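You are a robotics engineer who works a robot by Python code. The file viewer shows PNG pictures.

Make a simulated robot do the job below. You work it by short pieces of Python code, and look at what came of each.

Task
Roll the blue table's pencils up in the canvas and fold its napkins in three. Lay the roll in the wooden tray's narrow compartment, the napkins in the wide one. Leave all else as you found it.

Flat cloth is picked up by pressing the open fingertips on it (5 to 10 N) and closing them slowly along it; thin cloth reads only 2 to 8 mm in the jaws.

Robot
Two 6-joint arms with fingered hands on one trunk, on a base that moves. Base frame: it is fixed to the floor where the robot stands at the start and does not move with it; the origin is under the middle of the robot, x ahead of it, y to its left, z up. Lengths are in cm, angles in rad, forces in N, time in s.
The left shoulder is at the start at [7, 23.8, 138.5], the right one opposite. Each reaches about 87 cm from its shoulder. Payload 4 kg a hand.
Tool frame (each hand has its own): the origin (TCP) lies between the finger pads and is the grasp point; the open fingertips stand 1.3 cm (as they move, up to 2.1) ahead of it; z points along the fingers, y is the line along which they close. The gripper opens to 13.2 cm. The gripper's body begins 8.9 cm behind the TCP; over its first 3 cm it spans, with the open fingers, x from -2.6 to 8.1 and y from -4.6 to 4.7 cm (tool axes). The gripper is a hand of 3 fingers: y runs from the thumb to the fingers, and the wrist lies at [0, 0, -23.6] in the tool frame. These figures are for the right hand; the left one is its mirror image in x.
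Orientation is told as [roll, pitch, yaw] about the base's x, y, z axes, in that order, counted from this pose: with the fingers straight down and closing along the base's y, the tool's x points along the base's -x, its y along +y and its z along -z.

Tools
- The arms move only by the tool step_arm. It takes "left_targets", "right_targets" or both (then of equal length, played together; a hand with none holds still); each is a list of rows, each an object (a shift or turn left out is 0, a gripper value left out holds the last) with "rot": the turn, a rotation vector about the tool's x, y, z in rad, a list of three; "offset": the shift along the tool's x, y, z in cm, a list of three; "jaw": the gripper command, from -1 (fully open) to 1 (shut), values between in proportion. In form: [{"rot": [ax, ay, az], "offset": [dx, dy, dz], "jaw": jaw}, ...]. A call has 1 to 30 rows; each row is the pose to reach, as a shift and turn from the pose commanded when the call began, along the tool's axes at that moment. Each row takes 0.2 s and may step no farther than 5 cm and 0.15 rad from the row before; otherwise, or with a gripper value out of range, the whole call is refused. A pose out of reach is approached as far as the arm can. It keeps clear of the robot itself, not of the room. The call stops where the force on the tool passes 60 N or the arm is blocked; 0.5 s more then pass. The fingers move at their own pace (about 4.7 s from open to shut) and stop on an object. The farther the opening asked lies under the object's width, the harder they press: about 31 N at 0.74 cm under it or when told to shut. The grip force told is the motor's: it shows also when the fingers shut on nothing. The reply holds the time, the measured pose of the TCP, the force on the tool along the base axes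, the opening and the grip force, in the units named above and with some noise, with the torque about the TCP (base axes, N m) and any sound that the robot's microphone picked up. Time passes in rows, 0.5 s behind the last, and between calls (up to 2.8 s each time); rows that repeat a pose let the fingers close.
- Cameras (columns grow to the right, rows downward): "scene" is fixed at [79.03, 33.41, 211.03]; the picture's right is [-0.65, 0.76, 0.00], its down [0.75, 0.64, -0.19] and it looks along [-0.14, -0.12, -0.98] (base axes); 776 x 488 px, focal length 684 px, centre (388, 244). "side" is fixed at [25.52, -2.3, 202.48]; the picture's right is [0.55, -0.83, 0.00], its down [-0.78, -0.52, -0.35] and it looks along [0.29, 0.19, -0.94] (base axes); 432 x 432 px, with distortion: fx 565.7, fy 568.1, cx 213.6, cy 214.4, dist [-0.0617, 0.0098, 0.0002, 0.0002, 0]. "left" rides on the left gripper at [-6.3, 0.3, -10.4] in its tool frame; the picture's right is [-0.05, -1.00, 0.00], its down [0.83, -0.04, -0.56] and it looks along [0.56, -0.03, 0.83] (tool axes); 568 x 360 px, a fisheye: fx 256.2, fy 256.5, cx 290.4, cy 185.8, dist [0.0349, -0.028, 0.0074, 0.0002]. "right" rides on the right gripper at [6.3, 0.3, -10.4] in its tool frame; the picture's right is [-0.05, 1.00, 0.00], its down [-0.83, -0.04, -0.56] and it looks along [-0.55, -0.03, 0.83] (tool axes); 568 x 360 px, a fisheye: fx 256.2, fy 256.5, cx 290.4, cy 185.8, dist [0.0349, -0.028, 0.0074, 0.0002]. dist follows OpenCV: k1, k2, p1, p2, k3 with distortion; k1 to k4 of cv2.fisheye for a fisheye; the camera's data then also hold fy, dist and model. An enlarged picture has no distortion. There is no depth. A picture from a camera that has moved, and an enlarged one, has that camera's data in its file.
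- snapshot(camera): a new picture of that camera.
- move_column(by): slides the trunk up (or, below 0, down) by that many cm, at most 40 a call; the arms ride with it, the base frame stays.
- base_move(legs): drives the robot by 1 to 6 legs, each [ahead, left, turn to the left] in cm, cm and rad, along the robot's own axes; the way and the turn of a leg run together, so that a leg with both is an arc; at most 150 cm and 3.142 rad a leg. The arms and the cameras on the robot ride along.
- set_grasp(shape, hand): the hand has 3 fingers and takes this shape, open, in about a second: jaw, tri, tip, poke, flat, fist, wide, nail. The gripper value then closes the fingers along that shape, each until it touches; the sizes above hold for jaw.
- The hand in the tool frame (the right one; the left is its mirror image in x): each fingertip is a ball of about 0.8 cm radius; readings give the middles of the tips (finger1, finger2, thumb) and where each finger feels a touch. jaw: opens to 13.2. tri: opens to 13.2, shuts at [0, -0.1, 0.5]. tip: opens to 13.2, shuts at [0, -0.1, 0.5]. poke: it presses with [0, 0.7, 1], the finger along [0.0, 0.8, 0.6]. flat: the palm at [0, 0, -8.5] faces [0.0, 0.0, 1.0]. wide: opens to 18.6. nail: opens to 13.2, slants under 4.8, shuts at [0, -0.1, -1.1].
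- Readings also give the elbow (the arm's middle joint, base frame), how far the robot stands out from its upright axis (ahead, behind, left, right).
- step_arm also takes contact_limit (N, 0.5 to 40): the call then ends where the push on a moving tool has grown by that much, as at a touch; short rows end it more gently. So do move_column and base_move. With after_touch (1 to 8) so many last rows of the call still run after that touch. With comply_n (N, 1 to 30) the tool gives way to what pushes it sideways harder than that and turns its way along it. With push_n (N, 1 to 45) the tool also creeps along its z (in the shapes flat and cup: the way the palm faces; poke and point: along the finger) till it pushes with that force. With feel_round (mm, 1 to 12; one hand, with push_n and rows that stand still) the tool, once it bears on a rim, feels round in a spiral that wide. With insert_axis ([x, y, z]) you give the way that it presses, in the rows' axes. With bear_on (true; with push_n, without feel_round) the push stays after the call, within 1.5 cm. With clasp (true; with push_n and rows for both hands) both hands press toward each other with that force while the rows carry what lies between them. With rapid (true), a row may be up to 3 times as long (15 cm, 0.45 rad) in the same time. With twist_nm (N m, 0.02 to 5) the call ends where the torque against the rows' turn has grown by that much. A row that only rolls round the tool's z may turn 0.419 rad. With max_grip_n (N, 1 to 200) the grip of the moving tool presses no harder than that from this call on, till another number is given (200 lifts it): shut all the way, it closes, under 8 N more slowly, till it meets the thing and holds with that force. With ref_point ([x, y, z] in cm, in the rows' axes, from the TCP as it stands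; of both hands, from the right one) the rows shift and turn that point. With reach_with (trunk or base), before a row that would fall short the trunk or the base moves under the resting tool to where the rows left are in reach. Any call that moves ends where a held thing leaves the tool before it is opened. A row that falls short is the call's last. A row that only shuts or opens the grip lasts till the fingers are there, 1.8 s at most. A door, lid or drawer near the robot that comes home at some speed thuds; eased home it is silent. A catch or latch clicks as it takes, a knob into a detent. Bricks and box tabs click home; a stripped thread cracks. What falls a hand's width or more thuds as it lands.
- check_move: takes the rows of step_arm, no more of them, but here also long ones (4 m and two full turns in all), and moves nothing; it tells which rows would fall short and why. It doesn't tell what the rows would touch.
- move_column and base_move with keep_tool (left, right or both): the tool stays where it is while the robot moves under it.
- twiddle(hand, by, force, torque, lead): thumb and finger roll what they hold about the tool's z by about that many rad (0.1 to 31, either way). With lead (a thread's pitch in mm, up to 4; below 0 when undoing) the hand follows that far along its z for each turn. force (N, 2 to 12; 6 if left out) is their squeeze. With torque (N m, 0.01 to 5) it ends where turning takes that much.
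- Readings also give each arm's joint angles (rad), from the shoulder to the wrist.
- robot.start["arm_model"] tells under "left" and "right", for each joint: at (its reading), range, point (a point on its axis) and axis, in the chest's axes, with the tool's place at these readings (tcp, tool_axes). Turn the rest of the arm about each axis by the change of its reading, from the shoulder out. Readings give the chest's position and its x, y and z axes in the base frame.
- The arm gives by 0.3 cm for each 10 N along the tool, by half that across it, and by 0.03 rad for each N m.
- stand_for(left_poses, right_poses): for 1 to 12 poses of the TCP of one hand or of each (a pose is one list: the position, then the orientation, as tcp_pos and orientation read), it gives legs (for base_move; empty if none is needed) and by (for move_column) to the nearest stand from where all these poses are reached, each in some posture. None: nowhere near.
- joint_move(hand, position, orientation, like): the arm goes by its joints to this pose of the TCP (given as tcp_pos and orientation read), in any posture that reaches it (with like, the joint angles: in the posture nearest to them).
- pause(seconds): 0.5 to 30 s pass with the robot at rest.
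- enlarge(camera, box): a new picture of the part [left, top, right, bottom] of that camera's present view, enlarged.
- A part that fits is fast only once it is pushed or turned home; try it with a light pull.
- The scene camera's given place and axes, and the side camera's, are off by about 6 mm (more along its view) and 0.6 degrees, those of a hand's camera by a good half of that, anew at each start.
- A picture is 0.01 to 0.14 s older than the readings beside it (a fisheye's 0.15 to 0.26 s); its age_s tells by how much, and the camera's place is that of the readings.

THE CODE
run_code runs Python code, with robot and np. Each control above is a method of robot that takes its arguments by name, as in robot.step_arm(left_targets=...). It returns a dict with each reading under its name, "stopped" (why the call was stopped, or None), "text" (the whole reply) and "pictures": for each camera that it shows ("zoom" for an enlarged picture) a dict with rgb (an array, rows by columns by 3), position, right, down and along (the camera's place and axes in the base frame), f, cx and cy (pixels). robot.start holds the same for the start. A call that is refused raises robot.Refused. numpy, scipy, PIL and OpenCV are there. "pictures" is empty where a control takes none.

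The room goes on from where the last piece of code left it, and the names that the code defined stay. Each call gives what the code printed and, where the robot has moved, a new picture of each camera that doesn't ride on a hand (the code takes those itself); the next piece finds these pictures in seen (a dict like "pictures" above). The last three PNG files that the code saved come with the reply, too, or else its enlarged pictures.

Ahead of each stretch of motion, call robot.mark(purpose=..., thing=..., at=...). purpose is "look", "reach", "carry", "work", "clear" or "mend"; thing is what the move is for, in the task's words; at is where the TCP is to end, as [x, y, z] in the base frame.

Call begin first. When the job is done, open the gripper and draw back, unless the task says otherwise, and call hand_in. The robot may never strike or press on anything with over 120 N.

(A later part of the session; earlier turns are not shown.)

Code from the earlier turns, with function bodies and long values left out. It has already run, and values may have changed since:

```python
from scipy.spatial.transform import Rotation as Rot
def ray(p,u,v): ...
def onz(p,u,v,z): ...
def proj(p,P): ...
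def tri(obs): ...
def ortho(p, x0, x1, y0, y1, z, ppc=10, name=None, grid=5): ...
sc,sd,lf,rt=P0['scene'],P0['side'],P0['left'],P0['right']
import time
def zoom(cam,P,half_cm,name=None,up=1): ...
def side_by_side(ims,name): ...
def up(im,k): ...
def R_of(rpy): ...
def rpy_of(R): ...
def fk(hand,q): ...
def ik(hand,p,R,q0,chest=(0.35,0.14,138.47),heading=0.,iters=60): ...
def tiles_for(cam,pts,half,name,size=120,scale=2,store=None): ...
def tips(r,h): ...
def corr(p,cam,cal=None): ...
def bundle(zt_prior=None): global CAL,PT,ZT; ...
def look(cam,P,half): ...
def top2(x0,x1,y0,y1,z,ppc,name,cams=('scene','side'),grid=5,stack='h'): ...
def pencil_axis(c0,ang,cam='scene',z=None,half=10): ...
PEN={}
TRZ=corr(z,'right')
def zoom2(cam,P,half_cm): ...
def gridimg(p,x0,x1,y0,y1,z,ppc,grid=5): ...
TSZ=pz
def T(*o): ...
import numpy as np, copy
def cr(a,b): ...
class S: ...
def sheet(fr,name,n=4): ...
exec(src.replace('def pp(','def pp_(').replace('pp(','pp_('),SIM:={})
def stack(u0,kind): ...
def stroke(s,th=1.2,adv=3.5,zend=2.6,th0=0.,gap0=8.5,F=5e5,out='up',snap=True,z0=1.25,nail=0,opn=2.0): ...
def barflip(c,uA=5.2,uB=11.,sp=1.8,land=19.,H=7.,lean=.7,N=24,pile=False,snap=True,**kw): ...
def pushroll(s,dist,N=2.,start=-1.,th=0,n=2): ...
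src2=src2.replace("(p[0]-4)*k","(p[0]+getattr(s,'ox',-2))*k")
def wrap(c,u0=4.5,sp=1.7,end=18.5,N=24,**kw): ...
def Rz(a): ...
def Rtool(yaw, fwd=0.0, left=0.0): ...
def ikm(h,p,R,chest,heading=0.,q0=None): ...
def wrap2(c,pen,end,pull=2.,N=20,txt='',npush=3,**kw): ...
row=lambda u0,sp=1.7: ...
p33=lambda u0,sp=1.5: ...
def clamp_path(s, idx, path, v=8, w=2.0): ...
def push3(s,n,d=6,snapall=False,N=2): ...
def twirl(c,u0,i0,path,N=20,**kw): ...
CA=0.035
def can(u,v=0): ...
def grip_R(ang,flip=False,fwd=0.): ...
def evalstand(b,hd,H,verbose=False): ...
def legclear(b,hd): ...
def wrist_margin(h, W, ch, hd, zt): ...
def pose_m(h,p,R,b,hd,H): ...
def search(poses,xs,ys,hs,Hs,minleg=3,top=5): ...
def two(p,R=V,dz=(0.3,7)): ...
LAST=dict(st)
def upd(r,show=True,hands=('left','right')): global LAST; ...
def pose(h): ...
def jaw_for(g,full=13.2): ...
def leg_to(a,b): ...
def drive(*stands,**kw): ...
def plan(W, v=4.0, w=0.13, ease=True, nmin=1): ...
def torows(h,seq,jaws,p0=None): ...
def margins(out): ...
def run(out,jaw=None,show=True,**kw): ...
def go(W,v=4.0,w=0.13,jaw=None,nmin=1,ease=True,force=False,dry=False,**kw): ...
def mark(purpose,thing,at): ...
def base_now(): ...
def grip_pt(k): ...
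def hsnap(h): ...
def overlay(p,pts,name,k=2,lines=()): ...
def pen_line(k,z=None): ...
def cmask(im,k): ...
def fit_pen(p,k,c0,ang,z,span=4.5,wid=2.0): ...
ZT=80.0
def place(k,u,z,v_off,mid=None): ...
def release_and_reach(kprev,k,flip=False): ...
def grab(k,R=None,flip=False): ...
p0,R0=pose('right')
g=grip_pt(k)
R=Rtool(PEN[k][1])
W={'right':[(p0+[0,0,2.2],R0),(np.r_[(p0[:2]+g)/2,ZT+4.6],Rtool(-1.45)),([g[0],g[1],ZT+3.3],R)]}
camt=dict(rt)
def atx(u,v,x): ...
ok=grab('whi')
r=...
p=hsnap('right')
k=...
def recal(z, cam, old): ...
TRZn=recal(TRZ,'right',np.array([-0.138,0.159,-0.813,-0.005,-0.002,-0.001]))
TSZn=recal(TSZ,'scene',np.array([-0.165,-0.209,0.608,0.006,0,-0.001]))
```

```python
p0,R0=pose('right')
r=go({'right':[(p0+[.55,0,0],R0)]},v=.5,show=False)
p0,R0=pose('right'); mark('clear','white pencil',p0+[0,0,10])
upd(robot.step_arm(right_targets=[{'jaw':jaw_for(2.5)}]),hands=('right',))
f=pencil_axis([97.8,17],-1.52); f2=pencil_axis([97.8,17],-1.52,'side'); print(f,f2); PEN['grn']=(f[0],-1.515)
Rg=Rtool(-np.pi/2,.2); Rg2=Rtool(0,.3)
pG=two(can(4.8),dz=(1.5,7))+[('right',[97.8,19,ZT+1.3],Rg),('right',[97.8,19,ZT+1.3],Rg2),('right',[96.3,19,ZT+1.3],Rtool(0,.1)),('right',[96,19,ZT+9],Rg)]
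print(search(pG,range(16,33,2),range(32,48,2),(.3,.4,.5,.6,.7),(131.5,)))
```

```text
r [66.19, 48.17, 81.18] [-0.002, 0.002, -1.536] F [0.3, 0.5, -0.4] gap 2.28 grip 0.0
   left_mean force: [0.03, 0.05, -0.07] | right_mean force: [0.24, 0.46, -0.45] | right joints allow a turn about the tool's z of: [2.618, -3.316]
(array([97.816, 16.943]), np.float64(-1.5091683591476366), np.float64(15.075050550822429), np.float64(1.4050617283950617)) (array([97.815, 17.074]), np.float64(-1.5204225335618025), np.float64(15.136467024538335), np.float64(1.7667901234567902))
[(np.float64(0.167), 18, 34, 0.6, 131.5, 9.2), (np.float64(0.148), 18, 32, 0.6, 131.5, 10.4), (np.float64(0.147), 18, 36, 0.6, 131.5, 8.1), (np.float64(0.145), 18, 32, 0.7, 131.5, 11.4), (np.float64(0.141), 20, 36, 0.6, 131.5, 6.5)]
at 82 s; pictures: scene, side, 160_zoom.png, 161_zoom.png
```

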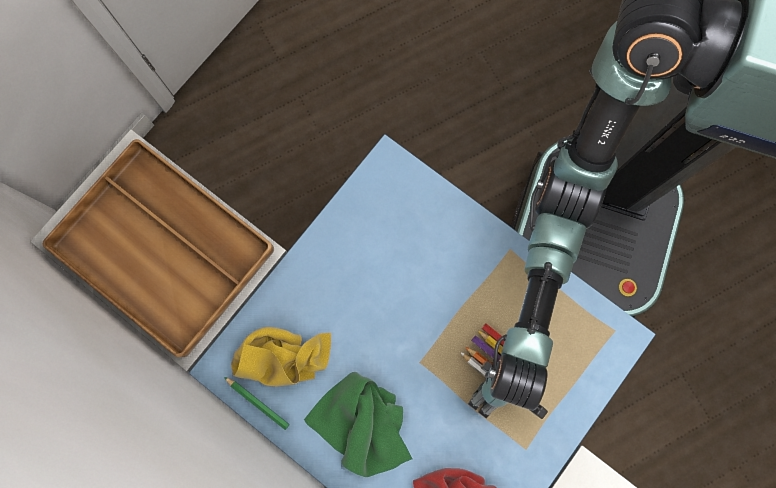

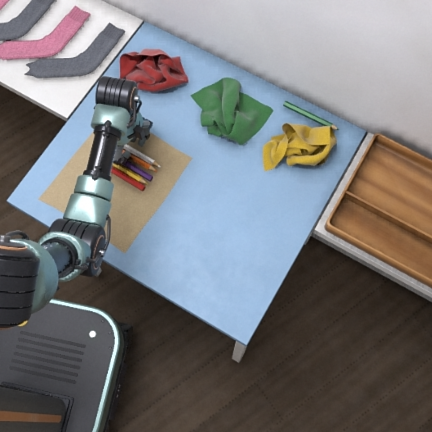

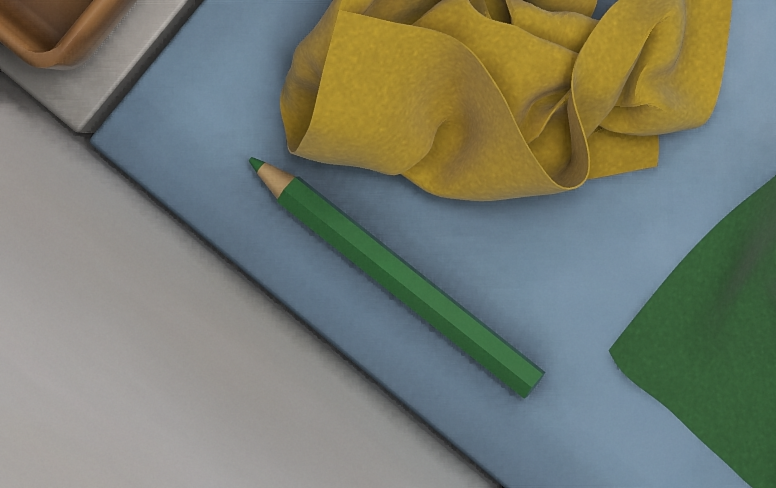

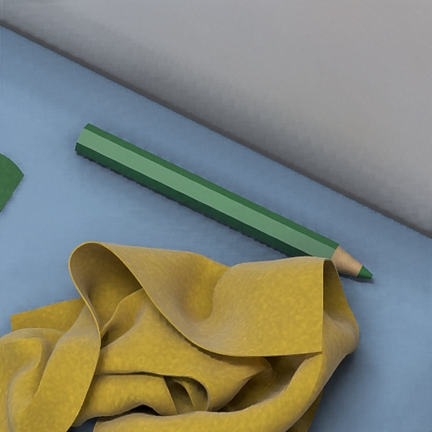

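```python
p0,R0=pose('right'); mark('reach','green pencil',[97.7,19,ZT+1.3])
r=go({'right':[(p0+[0,0,2.5],R0),(p0+[0,-4,9.5],Rtool(-1.7))]},v=[1.2,3],show=False)
r=upd(robot.set_grasp(shape='jaw',hand='right'),False)
r=drive((19,35,.6))
RG=Rtool(-1.515,.2)
r=go({'right':[([85,30,90.5],Rtool(-1.5,.1)),([94.6,19,88],RG)]},v=2.0,jaw=jaw_for(2.0))
print(r['right_fingertips'],r['right_joint angles'])
p=hsnap('right'); wl=lambda dx,z:[[102.15+dx+.0445*(3.75-y),y,z] for y in(0,40)]
overlay(p,list(tips(LAST,'right')),'h.png',lines=[pen_line('grn'),wl(0,80)])
```

```text
rows 6 margins {'right': (0.0, 5, 0.61, [0.38, 0.09, 0.0, 1.64, 0.1, -2.01, 0.52])}
Traceback (most recent call last):
  File "code33", line 3, in <module>
    r=go({'right':[(p0+[0,0,2.5],R0),(p0+[0,-4,9.5],Rtool(-1.7))]},v=[1.2,3],show=False)
  File "code20", line 84, in go
    raise RuntimeError('not reachable')
RuntimeError: not reachable
at 82 s; pictures: none, as the robot has not moved
```

```python
r=go({'right':[(p0+[0,0,2.5],R0),(p0+[2,-3,9.5],Rtool(-1.7,.15))]},v=[1.2,3],show=False)
r=upd(robot.set_grasp(shape='jaw',hand='right'),False)
r=drive((19,35,.6))
RG=Rtool(-1.515,.2)
r=go({'right':[([86,30,90],Rtool(-1.5,.18)),([94.6,19,88],RG)]},v=1.6,jaw=jaw_for(2.0))
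print(r['right_fingertips'],r['right_joint angles'])
p=hsnap('right'); wl=lambda dx,z:[[102.15+dx+.0445*(3.75-y),y,z] for y in(0,40)]
overlay(p,list(tips(LAST,'right')),'h.png',lines=[pen_line('grn'),wl(0,80)])
```

```text
l [29.25, 83.61, 92.36] [0.0, 0.003, 0.6] F [0.2, 0.1, -0.2] gap 13.19 grip 0.1
r [78.24, 43.52, 90.66] [0.145, 0.012, -1.48] F [-0.2, 0.5, -0.5] gap 13.09 grip 0.0
base [18.85, 35.29, 0.603] chest [19.19, 35.48, 131.52]
r [94.52, 19.09, 88.07] [0.201, -0.012, -1.515] F [-0.3, 0.3, -0.1] gap 2.15 grip 0.1
   right joints allow a turn about the tool's z of: [2.618, -3.316]
[[1.17, 1.75, 0.52], [-1.23, 1.75, 0.47], [-0.06, -1.92, 0.39]] [0.372, 0.716, 0.0, 1.239, 0.586, -1.496, 0.325]
at 92 s; pictures: scene, side, h.png
```

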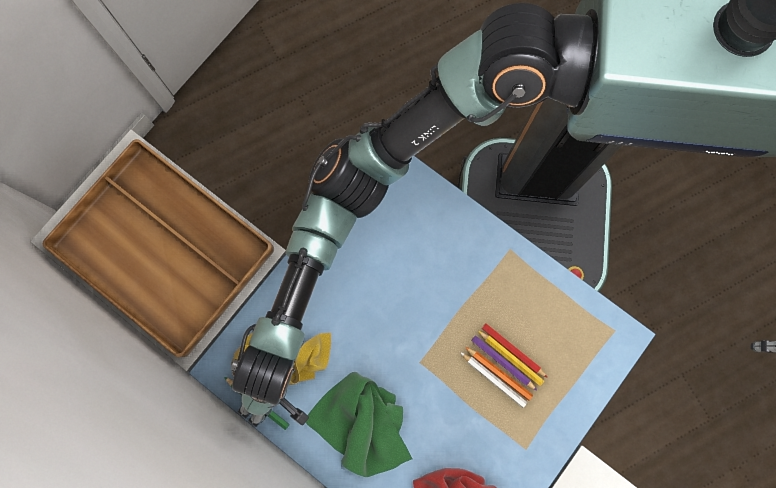

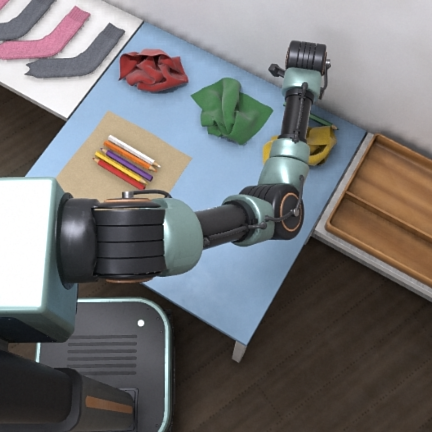

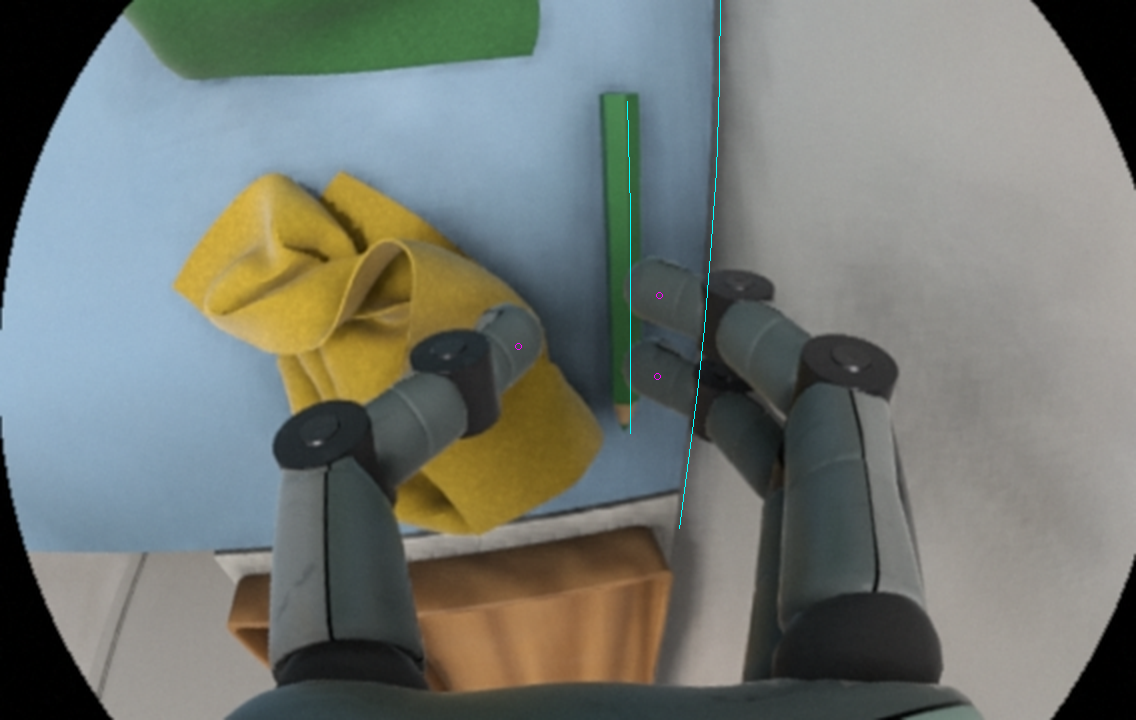

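```python
p=hsnap('right')
E=[onz(p,u/2,v/2,80.6) for u,v in[(600,95),(638,95),(604,200),(637,200),(622,428)]]; print(np.round(E,2))
print('table edge',onz(p,716/2,40/2,80),onz(p,712/2,170/2,80),onz(p,680/2,492/2,80))
print('knuckles',atx(320,435,1.0),atx(848,360,2.2))
def Rlean(yaw,tau):  # lean about the tool's own x so that the finger side rises
    return Rtool(yaw)@Rot.from_rotvec([-tau,0,0]).as_matrix()
Rt=Rlean(-1.515,.245); print(Rt[:,2],Rt[:,1])
```

```text
[[96.4  24.72 80.6 ]
 [97.78 24.75 80.6 ]
 [96.62 20.83 80.6 ]
 [97.9  20.79 80.6 ]
 [97.83  9.74 80.6 ]]
table edge [100.948  27.033  80.   ] [101.176  21.849  80.   ] [101.893   3.569  80.   ]
knuckles [ 1.   -4.64 -4.08] [ 2.2   4.22 -4.24]
[ 0.242  0.014 -0.97 ] [0.969 0.054 0.243]
at 92 s; pictures: none, as the robot has not moved
```

```python
FB=np.array([0,1.75,.5])
def at_ball(P,R,b=FB): return (np.array(P,float)-R@b,R)
RA=Rlean(-1.515,.245); RB=Rlean(-1.42,.07)
r=go({'right':[at_ball([98.5,21.5,84.0],RA),at_ball([98.6,21.5,81.95],RA)]},v=[1.5,.6],contact_limit=3)
if not r.get('stopped'):
    r=go({'right':[at_ball([97.6,21.5,81.25],RB)]},v=.3,w=.04,contact_limit=4)
print(tips(r,'right').round(2))
p=hsnap('right'); overlay(p,list(tips(LAST,'right')),'h.png',lines=[pen_line('grn'),wl(0,80)])
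```

```text
r [96.79, 21.39, 81.99] [0.246, -0.002, -1.513] F [0.4, 0.7, -0.1] gap 2.15 grip 0.2
   right joints allow a turn about the tool's z of: [2.618, -3.142]
r [95.84, 21.31, 81.64] [0.066, 0.003, -1.421] F [-0.6, 0.6, -0.3] gap 2.15 grip 0.0
   right joints allow a turn about the tool's z of: [2.967, -2.967]
[[97.43 22.73 81.24]
 [97.78 20.36 81.28]
 [93.98 20.97 81.12]]
at 97 s; pictures: scene, side, h.png
```

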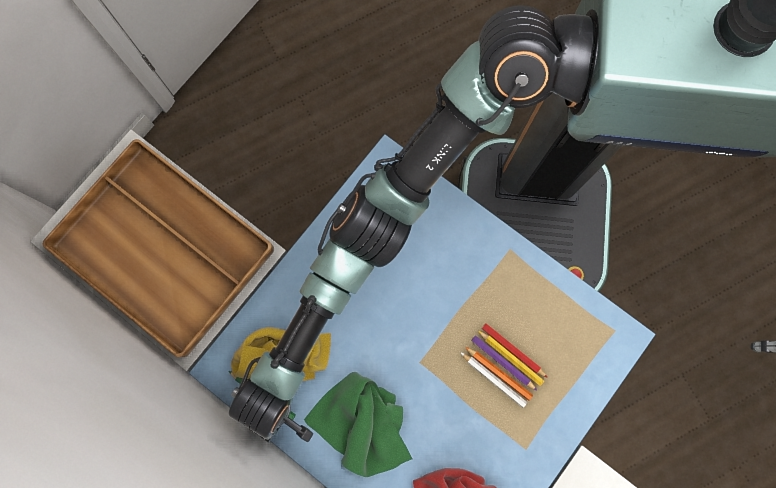

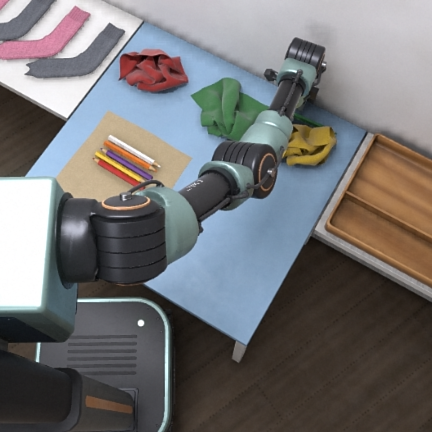

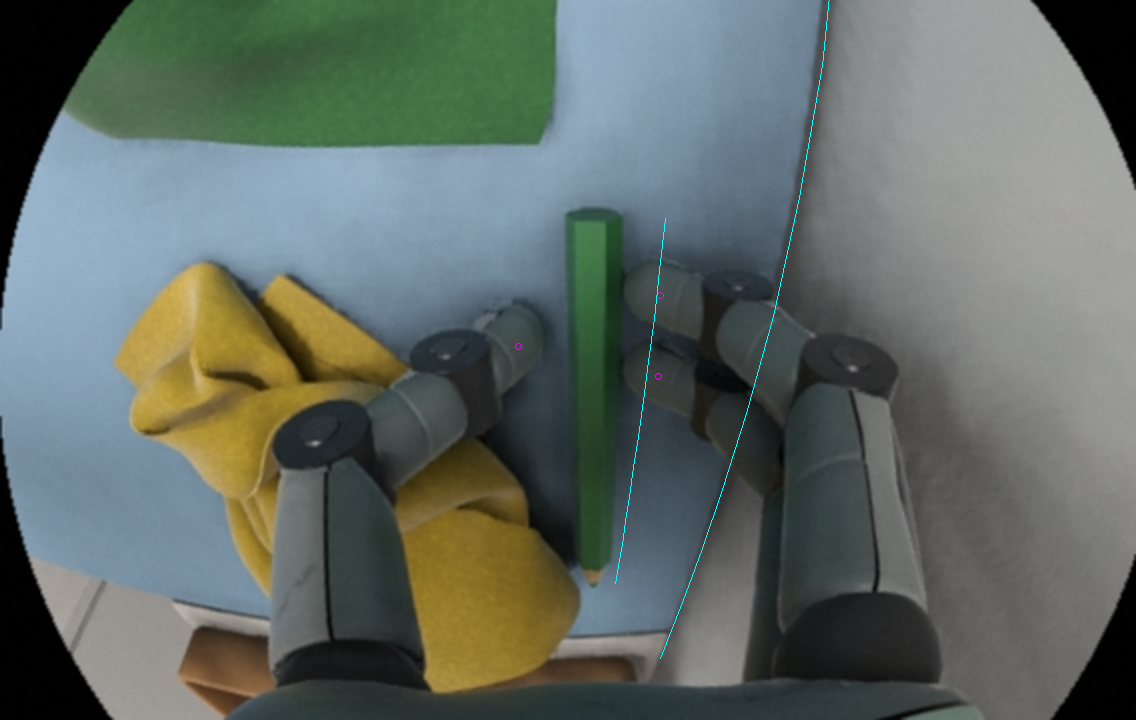

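```python
p0,R0=pose('right'); RC=Rlean(-1.43,.03)
r=go({'right':[(p0+[-.1,0,-.55],RC)]},v=.25,ease=False,contact_limit=2.5)
r=upd(robot.step_arm(right_targets=[{'jaw':1.0}],push_n=3,max_grip_n=5),hands=('right',)); print(tips(r,'right').round(2))
if r['right_finger_gap']>.6:
    p0,R0=pose('right'); mark('carry','green pencil',[67.7,52.3,82.6])
    r=go({'right':[(p0+[0,0,1.6],R0),(p0+[-.3,.3,4.5],R0),(p0+[-2,3,7.5],Rlean(-1.45,.05))]},v=[.8,1.5,2.2])
    p=hsnap('right'); overlay(p,list(tips(LAST,'right')),'h.png')
    top2(52,76,33,63,ZT+.7,22,'a.png',cams=('scene',))
```

```text
STOPPED: stopped in row 2 (right hand): the force on the tool changed by as much as was asked; the commanded pose now lies on the row's line, as far along as the tool got
r [95.83, 21.32, 81.58] [0.057, 0.005, -1.421] F [-0.7, 1.3, 1.7] gap 1.96 grip 0.0
   right_touch: [-, -, [-0.18, -2.04, 1.51]] | right joints allow a turn about the tool's z of: [2.967, -2.967] | stopped in row 2 (right hand): the force on the tool changed by as much as was asked; the commanded pose now lies on the row's line, as far along as the tool got
r [95.83, 21.28, 81.58] [0.059, 0.003, -1.421] F [-0.8, 0.4, 2.4] gap 0.74 grip 5.0
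   right_touch: [[1.18, 0.68, 0.69], [-1.04, 0.59, 0.69], [-0.17, -0.79, 0.92]] | right joints allow a turn about the tool's z of: [2.967, -2.967]
[[96.9  22.76 81.04]
 [97.13 20.33 81.14]
 [94.57 21.11 81.11]]
r [93.81, 24.27, 88.91] [0.049, 0.004, -1.454] F [-0.4, 0.9, -0.4] gap 0.7 grip 5.2
   right_touch: [[1.26, 0.71, 0.69], [-1.07, 0.51, 0.7], [-0.06, -0.67, 0.68]] | right joints allow a turn about the tool's z of: [2.793, -3.142]
at 101 s; pictures: scene, side, h.png, a.png
```

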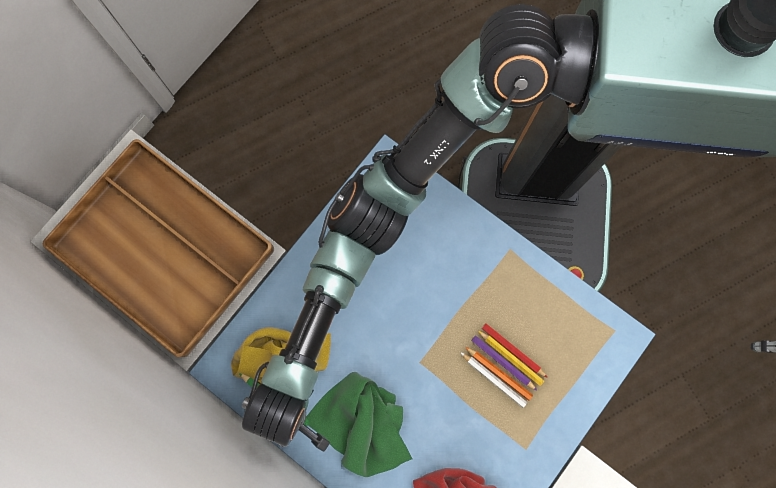

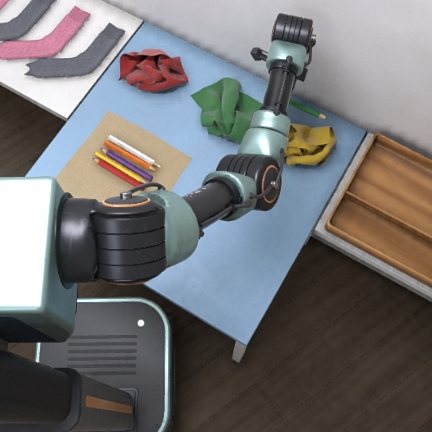

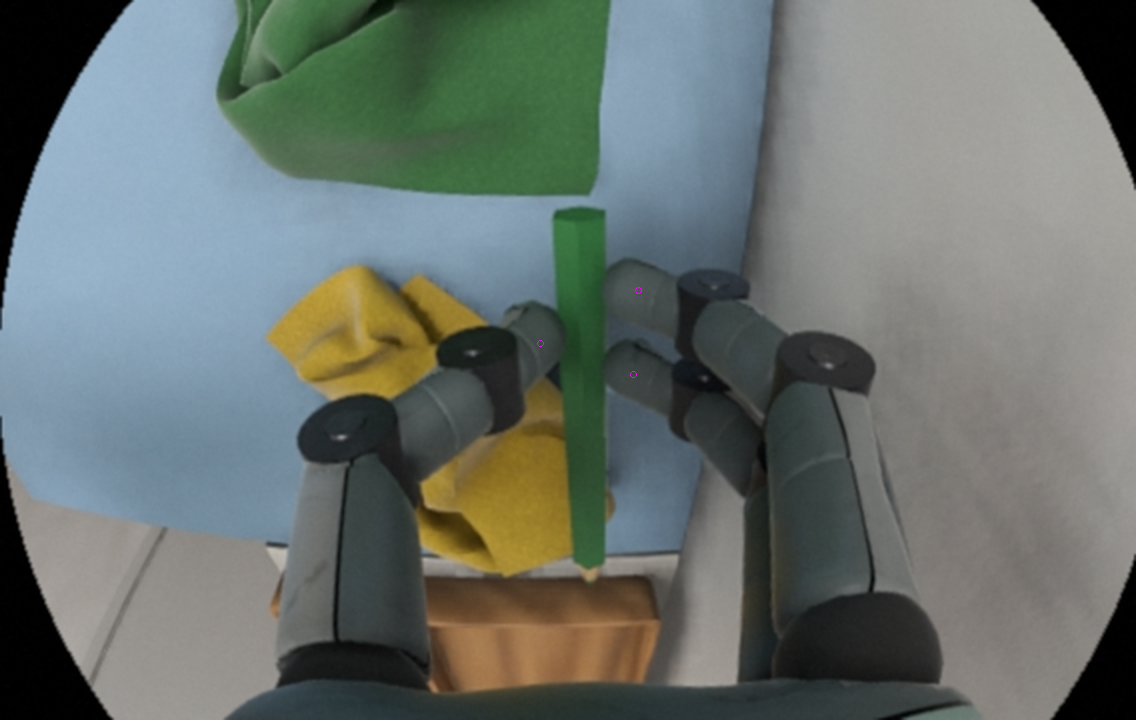

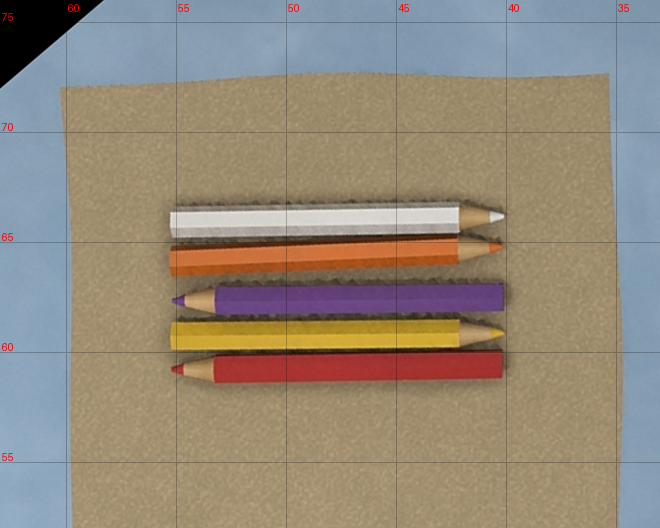

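```python
RP2=Rtool(-1.555)
W={'right':[([80,41,88.3],Rtool(-1.52,.06)),([69,51.2,86],Rtool(-1.555,.03)),([67.6,51.9,84.2],RP2)]}
r=go(W,v=[3.5,3.5,1.5],w=.1)
if r['right_finger_gap']>.5:
    r=go({'right':[([67.6,51.9,82.95],RP2)]},v=.6,contact_limit=3)
    p=hsnap('right'); overlay(p,list(tips(LAST,'right')),'h.png')
```

```text
r [71.89, 48.91, 86.96] [0.035, -0.007, -1.546] F [0.2, 0.6, -0.4] gap 0.7 grip 5.3
   right_touch: [[1.17, 0.68, 0.74], [-1.08, 0.56, 0.69], [-0.07, -0.67, 0.67]] | right hand out of reach, approached as far as the arm can: row 11 (row 11: the arm would meet the robot's body; short by 2.2 cm and 0.0 rad) | right joints allow a turn about the tool's z of: [2.443, -3.491]
r [71.76, 49.11, 86.8] [0.035, -0.005, -1.546] F [-0.1, 1.0, -0.1] gap 0.7 grip 4.9
   right_touch: [[1.23, 0.76, 0.76], [-1.07, 0.56, 0.7], [0.04, -0.68, 0.67]] | right hand out of reach, approached as far as the arm can: row 2 (row 2: the arm would meet the robot's body; short by 0.6 cm and 0.0 rad) | right joints allow a turn about the tool's z of: [2.443, -3.491]
at 105 s; pictures: scene, side, h.png
```

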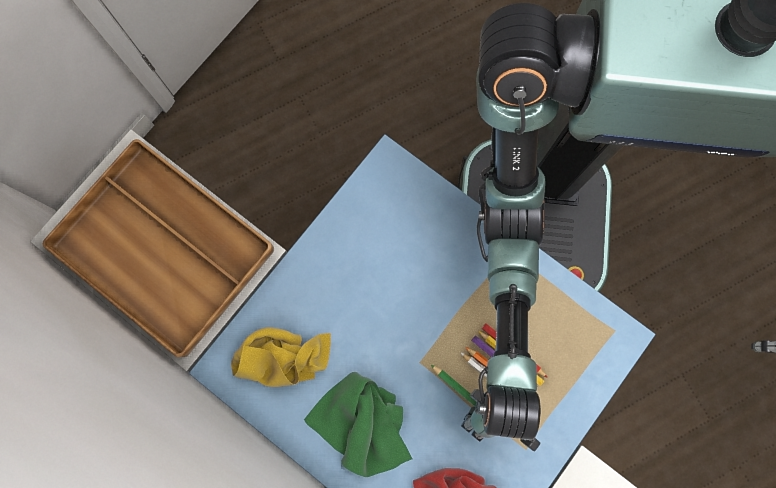

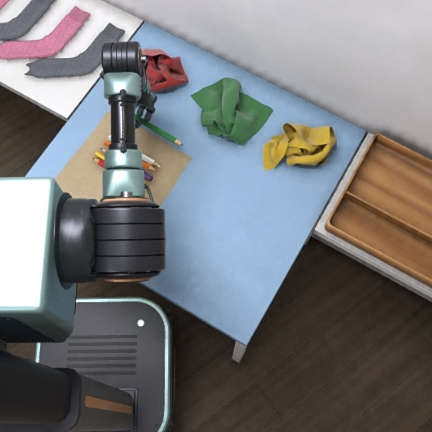

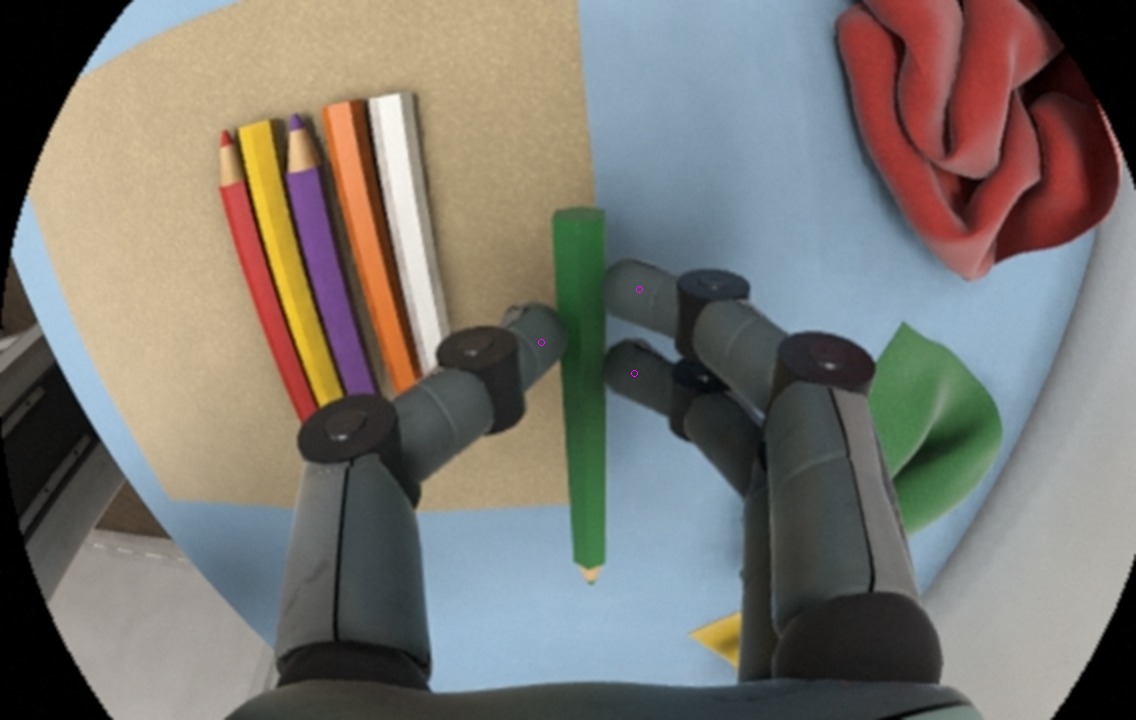

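```python
print(LAST['right_joint angles'])
def fk_base(h,q):
    P,Q,pts,axs=fk(h,q); Rc=Rz(base_now()[2]); return Rc@P+np.array(LAST['chest position']),Rc@Q
def chk(d):
    args={h+'_targets':torows(h,d[h],None) for h in d}
    return robot.check_move(**args)
q0=np.array(LAST['right_joint angles'])
for q1,q4 in[(-.2,1.8),(0.1,1.6),(.3,1.4),(.5,1.3),(.7,1.0),(.9,.6),(1.1,.4),(1.3,.4),(.6,.3),(.3,.5)]:
    res=None
    for q2 in np.arange(0.0,-.42,-.04):
        q=np.array([q1,q2,0,q4,0,-1.4,0.5]); qa=q.copy(); qa[1]=.2
        r=chk({'right':[fk_base('right',qa),fk_base('right',q)]}); t=r['text']
        if 'short' in t.split('\n')[0]: res=(round(q2,2),t.split('\n')[0][30:130]); break
    print(q1,q4,res)
print({k:v for k,v in r.items() if k!='text'})
```

```text
[0.323, -0.168, 0.0, 1.597, -0.194, -1.892, 0.564]
-0.2 1.8 (np.float64(-0.2), "ow 2 (row 2: the arm would meet the robot's body; short by 1.4 cm and 0.035 rad; the last pose is in")
0.1 1.6 (np.float64(-0.2), "ow 2 (row 2: the arm would meet the robot's body; short by 1.7 cm and 0.035 rad; the last pose is in")
0.3 1.4 (np.float64(-0.2), "ow 2 (row 2: the arm would meet the robot's body; short by 2.4 cm and 0.035 rad; the last pose is in")
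0.5 1.3 (np.float64(-0.24), "ow 2 (row 2: the arm would meet the robot's body; short by 1.5 cm and 0.017 rad; the last pose is in")
0.7 1.0 (np.float64(-0.28), "ow 2 (row 2: the arm would meet the robot's body; short by 0.3 cm and 0.0 rad; the last pose is in r")
0.9 0.6 (np.float64(-0.36), "ow 2 (row 2: the arm would meet the robot's body; short by 4.5 cm and 0.052 rad; the last pose is in")
1.1 0.4 (np.float64(-0.4), "ow 2 (row 2: the arm would meet the robot's body; short by 5.7 cm and 0.087 rad; the last pose is in")
1.3 0.4 (np.float64(-0.4), "ow 2 (row 2: the arm would meet the robot's body; short by 1.4 cm and 0.017 rad; the last pose is in")
0.6 0.3 (np.float64(-0.24), "ow 2 (row 2: the arm would meet the robot's body; short by 0.4 cm and 0.0 rad; another posture of th")
0.3 0.5 (np.float64(-0.2), "ow 2 (row 2: the arm would meet the robot's body; short by 2.7 cm and 0.035 rad; no clear posture re")
{'stopped': None, 'right hand would fall short': "row 2 (row 2: the arm would meet the robot's body; short by 2.7 cm and 0.035 rad; no clear posture reaches the last pose from here; it does with the base 7.1 cm ahead and 7.1 to the left; it does with the tool turned by [0.384, -0.297, -0.175] rad about the base axes; with reach_with the robot looks for a place from which the rows are in reach)", 'right fingertips at the last pose, as now bent (base frame)': [[45.9, 44.2, 58.3], [46.5, 41.9, 58.6], [44.2, 42.7, 60.0]], 'pictures': {}}
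at 105 s; pictures: scene, side
```

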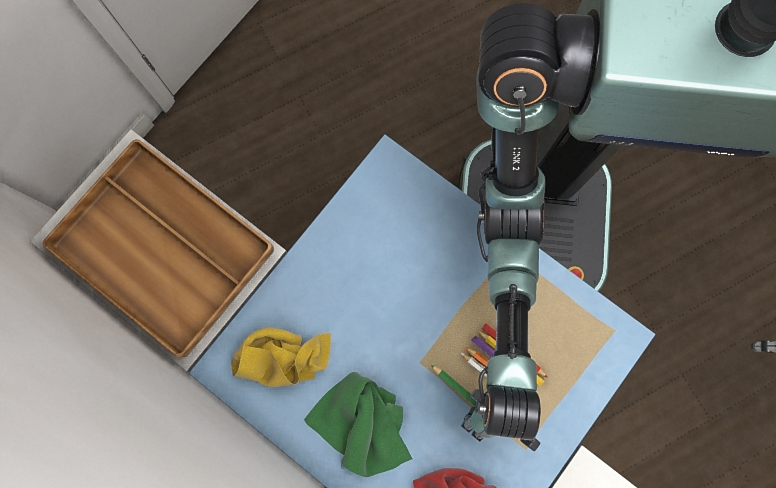

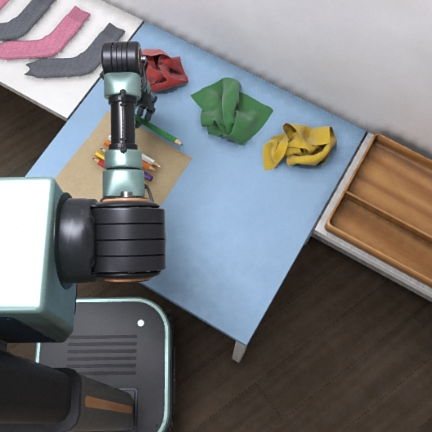

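```python
def j2min(q1): return np.interp(q1,[.3,.5,.7,.9,1.1,1.3],[-.16,-.20,-.26,-.29,-.31,-.35])
def wrist_margin(h,W,ch,hd,zt,full=False):
    d=Rz(-hd)@(np.array(W)-np.array(ch)); sg=1 if h=='left' else -1
    d=d-np.array([6.65,23.77*sg,.06]); lat=d[1]*sg; D=np.linalg.norm(d); a,b=32.15,31.7
    if D>a+b-.3: return -1-(D-a-b)/20
    c4=(D*D-a*a-b*b)/(2*a*b); q4=np.arccos(np.clip(c4,-1,1)); al=a+b*c4
    if abs(lat)>al: return -1
    q2=np.arcsin(lat/al); q1=np.arctan2(d[0],-d[2])-np.arctan2(b*np.sin(q4),al*np.cos(q2))
    Ry=Rot.from_rotvec([0,-q1,0]).as_matrix(); ua=Ry@np.array([0,sg*np.sin(q2),-np.cos(q2)]); fa=ua*c4+Ry@np.array([1,0,0])*np.sin(q4)
    q6=np.arccos(np.clip((Rz(hd)@fa)@zt,-1,1))
    ms=(q2-j2min(q1),2.513-q4,(q4-.03)*.6,2.007-q6,q1+1.15)
    return (ms,(q1,q2,q4,q6)) if full else min(ms)
def margins(out):
    ch=LAST['chest position']; hd=base_now()[2]; res={}
    for h,seq in out.items():
        q=np.array(LAST[h+'_joint angles'],float); mm=9; ee=0; wi=0
        for i,(p,R) in enumerate(seq):
            q,e,m,pts=ik(h,p,R,q,ch,hd,30); m2=q[1]-j2min(q[0]); ee=max(ee,e,-m2*40); m=min(m,m2)
            if m<mm: mm=m; wi=i
        res[h]=(round(float(mm),2),wi,round(float(ee),2),q.round(2).tolist())
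    return res
print(pose_m('right',[67.6,51.9,82.95],RP2,(10,45.7),.38,131.5))
r=drive((10,45.7,.38))
r=go({'right':[([67.2,51.4,85.5],RP2),([67.6,51.9,84.2],RP2)]},v=[2,1.2],w=.1)
if r['right_finger_gap']>.5:
    r=go({'right':[([67.6,51.9,82.95],RP2)]},v=.6,contact_limit=3)
    p=hsnap('right'); overlay(p,list(tips(LAST,'right')),'h.png')
```

```text
0.051348007045881744
l [30.41, 90.53, 92.31] [-0.002, 0.004, 0.391] F [-0.2, -0.4, 0.4] gap 13.19 grip 0.0
r [64.81, 47.86, 86.81] [0.033, -0.005, -1.756] F [-0.4, 0.6, -0.2] gap 0.7 grip 5.4
   right_touch: [[1.27, 0.72, 0.63], [-1.06, 0.62, 0.67], [0.0, -0.71, 0.67]]
base [9.92, 45.41, 0.389] chest [10.54, 45.59, 131.52]
r [67.56, 51.89, 84.22] [0.002, -0.005, -1.557] F [-0.2, 0.7, -0.1] gap 0.7 grip 5.1
   right_touch: [[1.18, 0.75, 0.71], [-1.09, 0.57, 0.66], [0.01, -0.66, 0.74]] | right joints allow a turn about the tool's z of: [2.443, -3.316]
r [67.66, 51.92, 82.9] [-0.004, 0.002, -1.557] F [0.2, 1.0, -0.2] gap 0.7 grip 5.2
   right_touch: [[1.21, 0.65, 0.7], [-1.1, 0.63, 0.75], [-0.06, -0.67, 0.68]] | right joints allow a turn about the tool's z of: [2.443, -3.316]
at 110 s; pictures: scene, side, h.png
```

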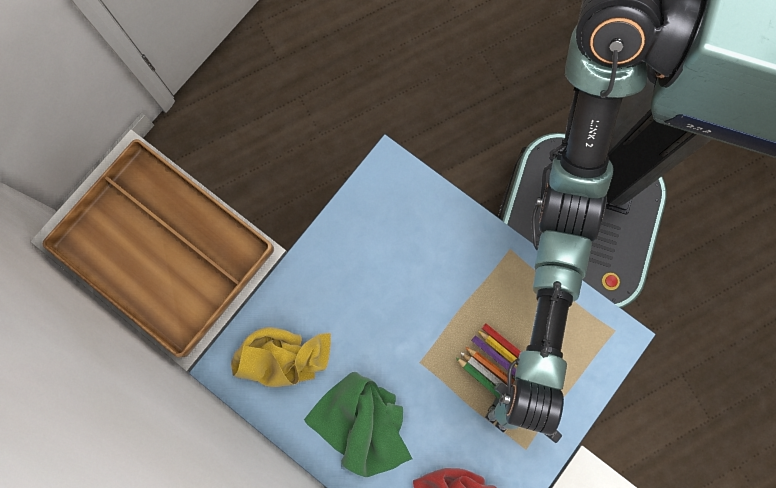

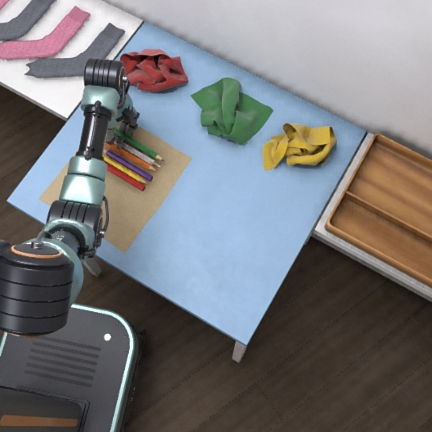

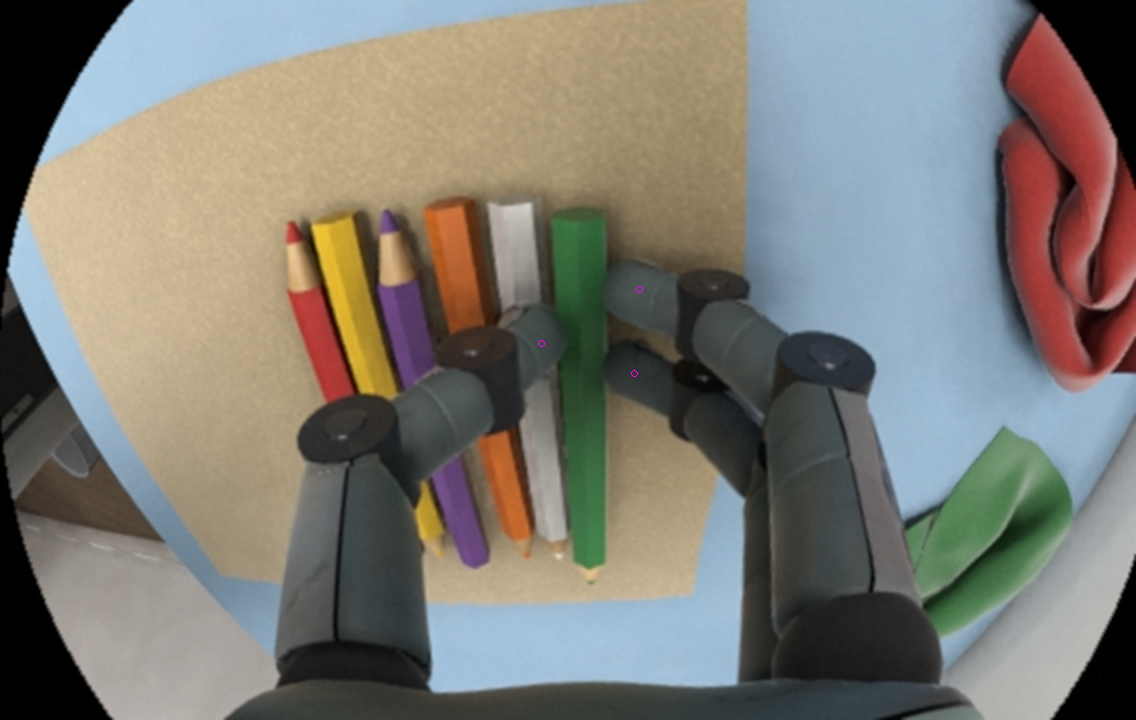

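```python
src3=src2.replace("Fc[s.hi]+=s.hk*(s.hold-s.x[s.hi])-2000*s.v[s.hi]","Fc+=s.Wt.T@(s.hk*(s.hold-s.Wt@s.x)-1500*(s.Wt@s.v))")
SIM3={}; exec(src3.replace('pp(','pp_('),SIM3)
def clamp2(s,ss,path,v=9,w=2.2,hk=1e5):
    Wt=np.zeros((2,s.N))
    for j,a in enumerate(ss):
        i=int(a/s.l); t=a/s.l-i; Wt[j,i]=1-t; Wt[j,i+1]=t
    s.Wt=Wt; s.hk=hk; hl=(ss[1]-ss[0])/2
    cur=getattr(s,'cur',np.r_[(Wt@s.x).mean(0),0.])
    for p in path:
        p=np.array(p,float); n=int(max(np.linalg.norm(p[:2]-cur[:2])/v,abs(np.radians(p[2]-cur[2]))/w,.02)/s.dt)
        for i in range(n):
            q=cur+(p-cur)*(i+1)/n; e=np.array([-np.cos(np.radians(q[2])),np.sin(np.radians(q[2]))])
            s.hold=np.array([q[:2]+e*hl,q[:2]-e*hl]); s.step()
        cur=p
    s.cur=cur
US=[4.85,6.45,7.95,10.0,11.65,13.15]
def twirl2(c,N,ss,path,npush=2,**kw):
    s=SIM3['S']([(u,.81) for u in US],c=c,N=N,**kw); s.ox=-3; s.wait(.15)
    for k,p in enumerate(path):
        clamp2(s,ss,[p])
        if k in(len(path)-3,len(path)-1): s.snap('c%.1f N%d %s'%(c,N,p))
    s.hold=None; s.wait(.8); s.snap('free'); push3(s,npush); s.frames.pop(-2); return s
PATH=[(3,2.6,35),(6.3,6.3,110),(10.5,7.3,180),(14,5.2,235),(15.3,3.2,262),(16,2.4,272),(17,2.3,275)]
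FR=[];t0=time.time()
for c,N in((1.3,15),(1.3,24),(2.,15),(2.,24),(2.8,15),(2.8,24)):
    FR+=twirl2(c,N,(1.,3.4),PATH).frames
SIM['sheet'](FR,'sim.png');print(time.time()-t0)
```

```text
28.801356554031372
at 110 s; pictures: sim.png
```

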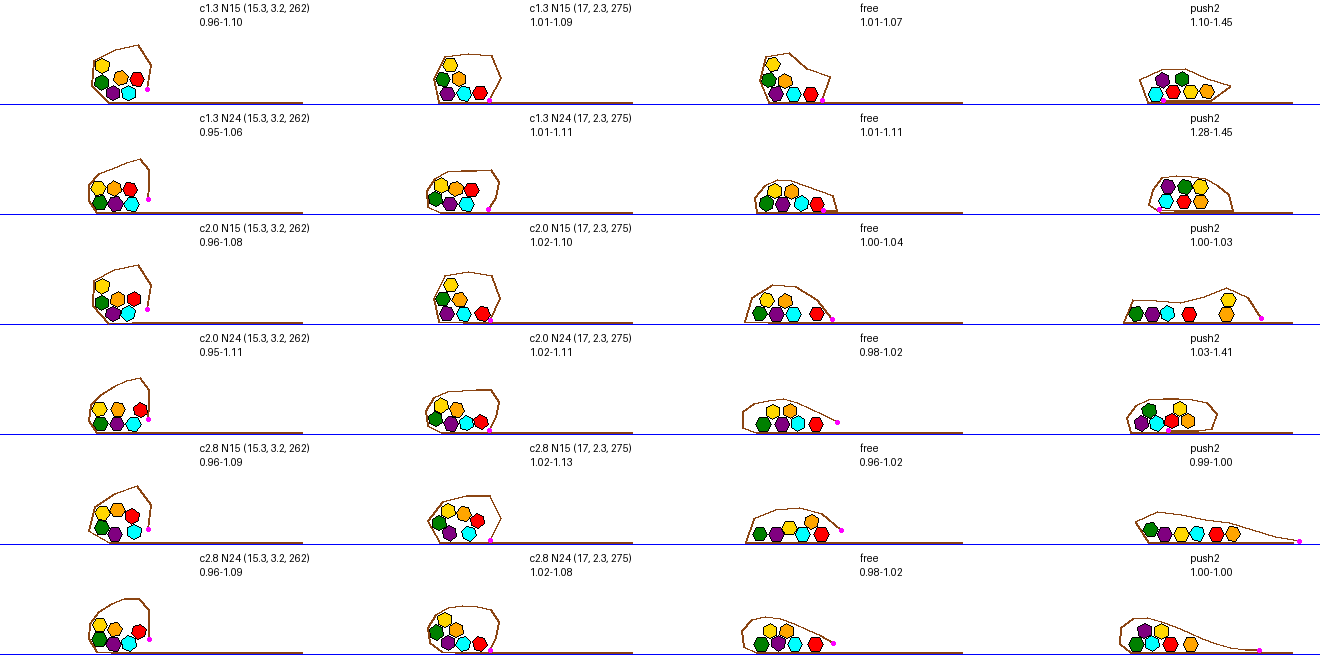

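```python
def lock(c,N,ss,path,**kw):
    s=SIM3['S']([(u,.81) for u in US],c=c,N=N,**kw); s.ox=-3; s.wait(.1)
    for k,p in enumerate(path): clamp2(s,ss,[p],v=10,w=2.5)
    s.snap('c%.1f N%d'%(c,N)); s.hold=None; s.wait(.7); s.snap('free')
    e=s.x[0]; under=s.p[:,0].max()-e[0]
    return s,round(float(under),1)
cases={'A':((1.9,4.3),[(3.8,2.6,35),(7,6.2,110),(11.3,7.2,180),(15,5.8,240),(16.3,4.0,272),(17.3,2.6,285),(18.8,2.1,288)]),
       'B':((1.9,4.3),[(3.8,2.6,35),(7,6.2,110),(11.3,7.2,180),(15.8,5.8,230),(17.3,3.9,265),(18.3,2.5,285),(20,2.1,288)]),
       'C':((1.4,3.8),[(3.4,2.6,35),(6.6,6.2,110),(11,7.2,180),(14.8,5.5,235),(16,3.5,270),(16.8,2.2,288),(18.3,2.1,288)])}
FR=[];t0=time.time()
for nm,(ss,path) in cases.items():
    out=[]
    for c,N in((1.3,15),(1.3,24),(2.,15),(2.,24),(2.8,15),(2.8,24)):
        s,u=lock(c,N,ss,path); out.append(u); FR+=s.frames
    print(nm,out)
SIM['sheet'](FR,'sim.png');print(time.time()-t0)
```

```text
A [-3.5, 0.5, -1.5, 0.8, -1.6, 0.6]
B [-0.7, -3.7, -0.7, -3.5, -1.6, -1.5]
C [-3.0, -3.5, 0.8, -0.4, -1.9, -2.6]
26.904465913772583
at 110 s; pictures: sim.png
```

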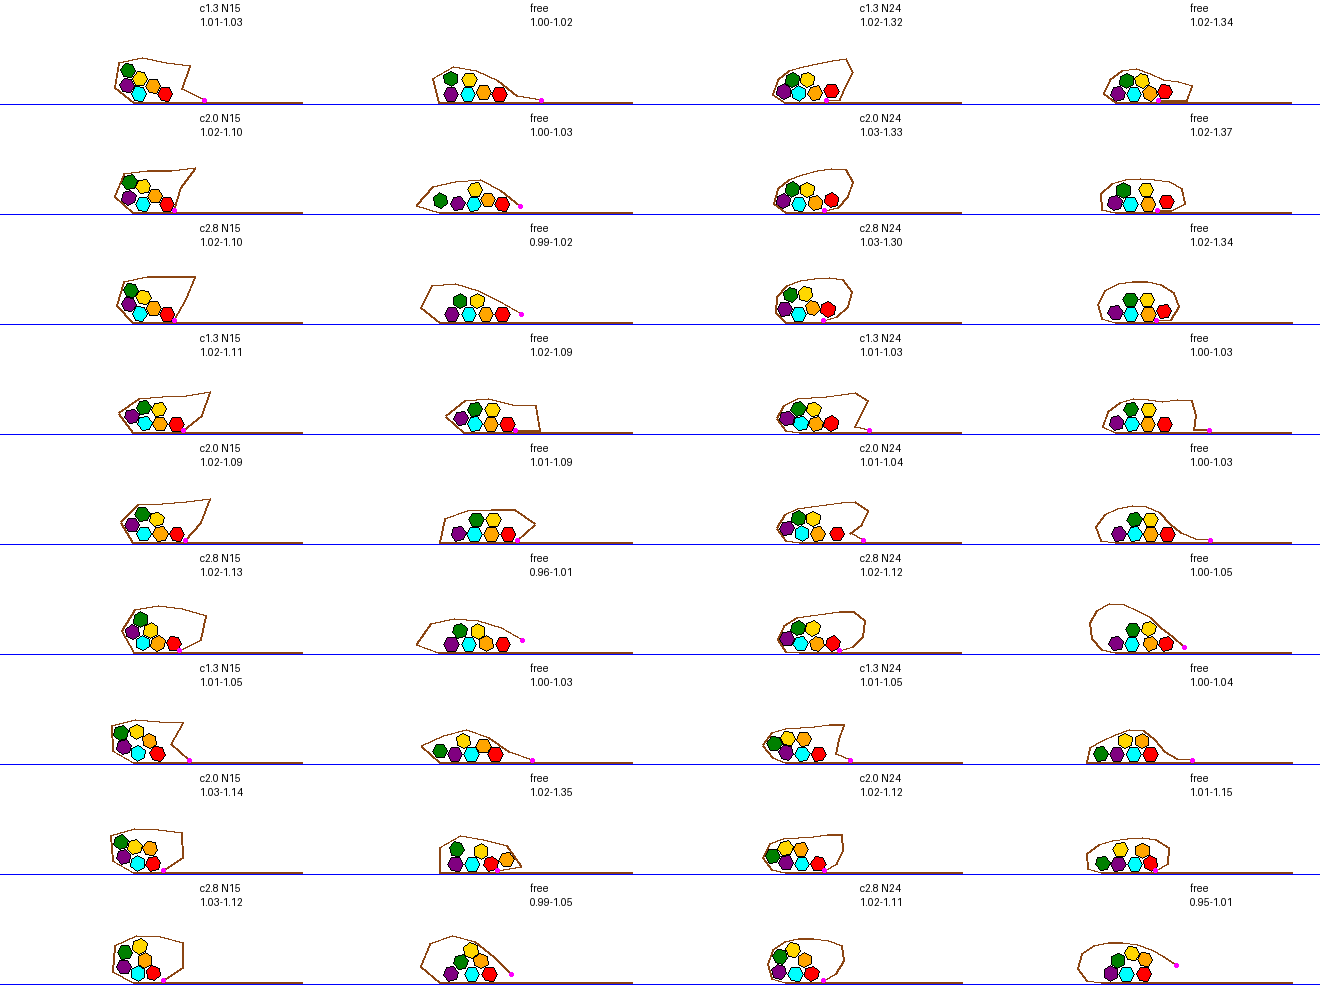

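```python
p0,R0=pose('right'); mark('clear','green pencil',p0+[0,0,4])
upd(robot.step_arm(right_targets=[{'jaw':jaw_for(3.0)}]),hands=('right',))
r=go({'right':[(p0+[0,0,2],R0),(p0+[1.0,-1,5],Rtool(-1.9))]},v=[1.2,1.8],show=False)
CA=0.02; CU=np.array([-np.cos(CA),-np.sin(CA)]); CV=np.array([-np.sin(CA),np.cos(CA)]); CO=np.array([72.4,47.8])
mark('reach','canvas',[*can(2.2,-9.7),ZT+1.6])
r=drive((10.2,46.55,CA))
pz=top2(41,76,31,65,ZT+.2,20,'a.png',cams=('scene',))
```

```text
r [67.69, 51.91, 82.93] [-0.004, 0.002, -1.557] F [0.2, 0.9, 0.0] gap 3.0 grip 0.2
   left_mean force: [0.04, -0.16, 0.08] | right_mean force: [0.16, 0.92, -0.14] | right joints allow a turn about the tool's z of: [2.443, -3.316]
l [45.33, 81.33, 92.32] [-0.002, 0.003, 0.019] F [0.1, -0.3, 0.1] gap 13.19 grip 0.1
r [66.54, 30.61, 87.9] [0.002, 0.002, -2.262] F [0.2, 0.9, -0.6] gap 2.93 grip 0.0
base [10.15, 46.36, 0.016] chest [10.54, 46.67, 131.52]
at 114 s; pictures: scene, side, a.png
```

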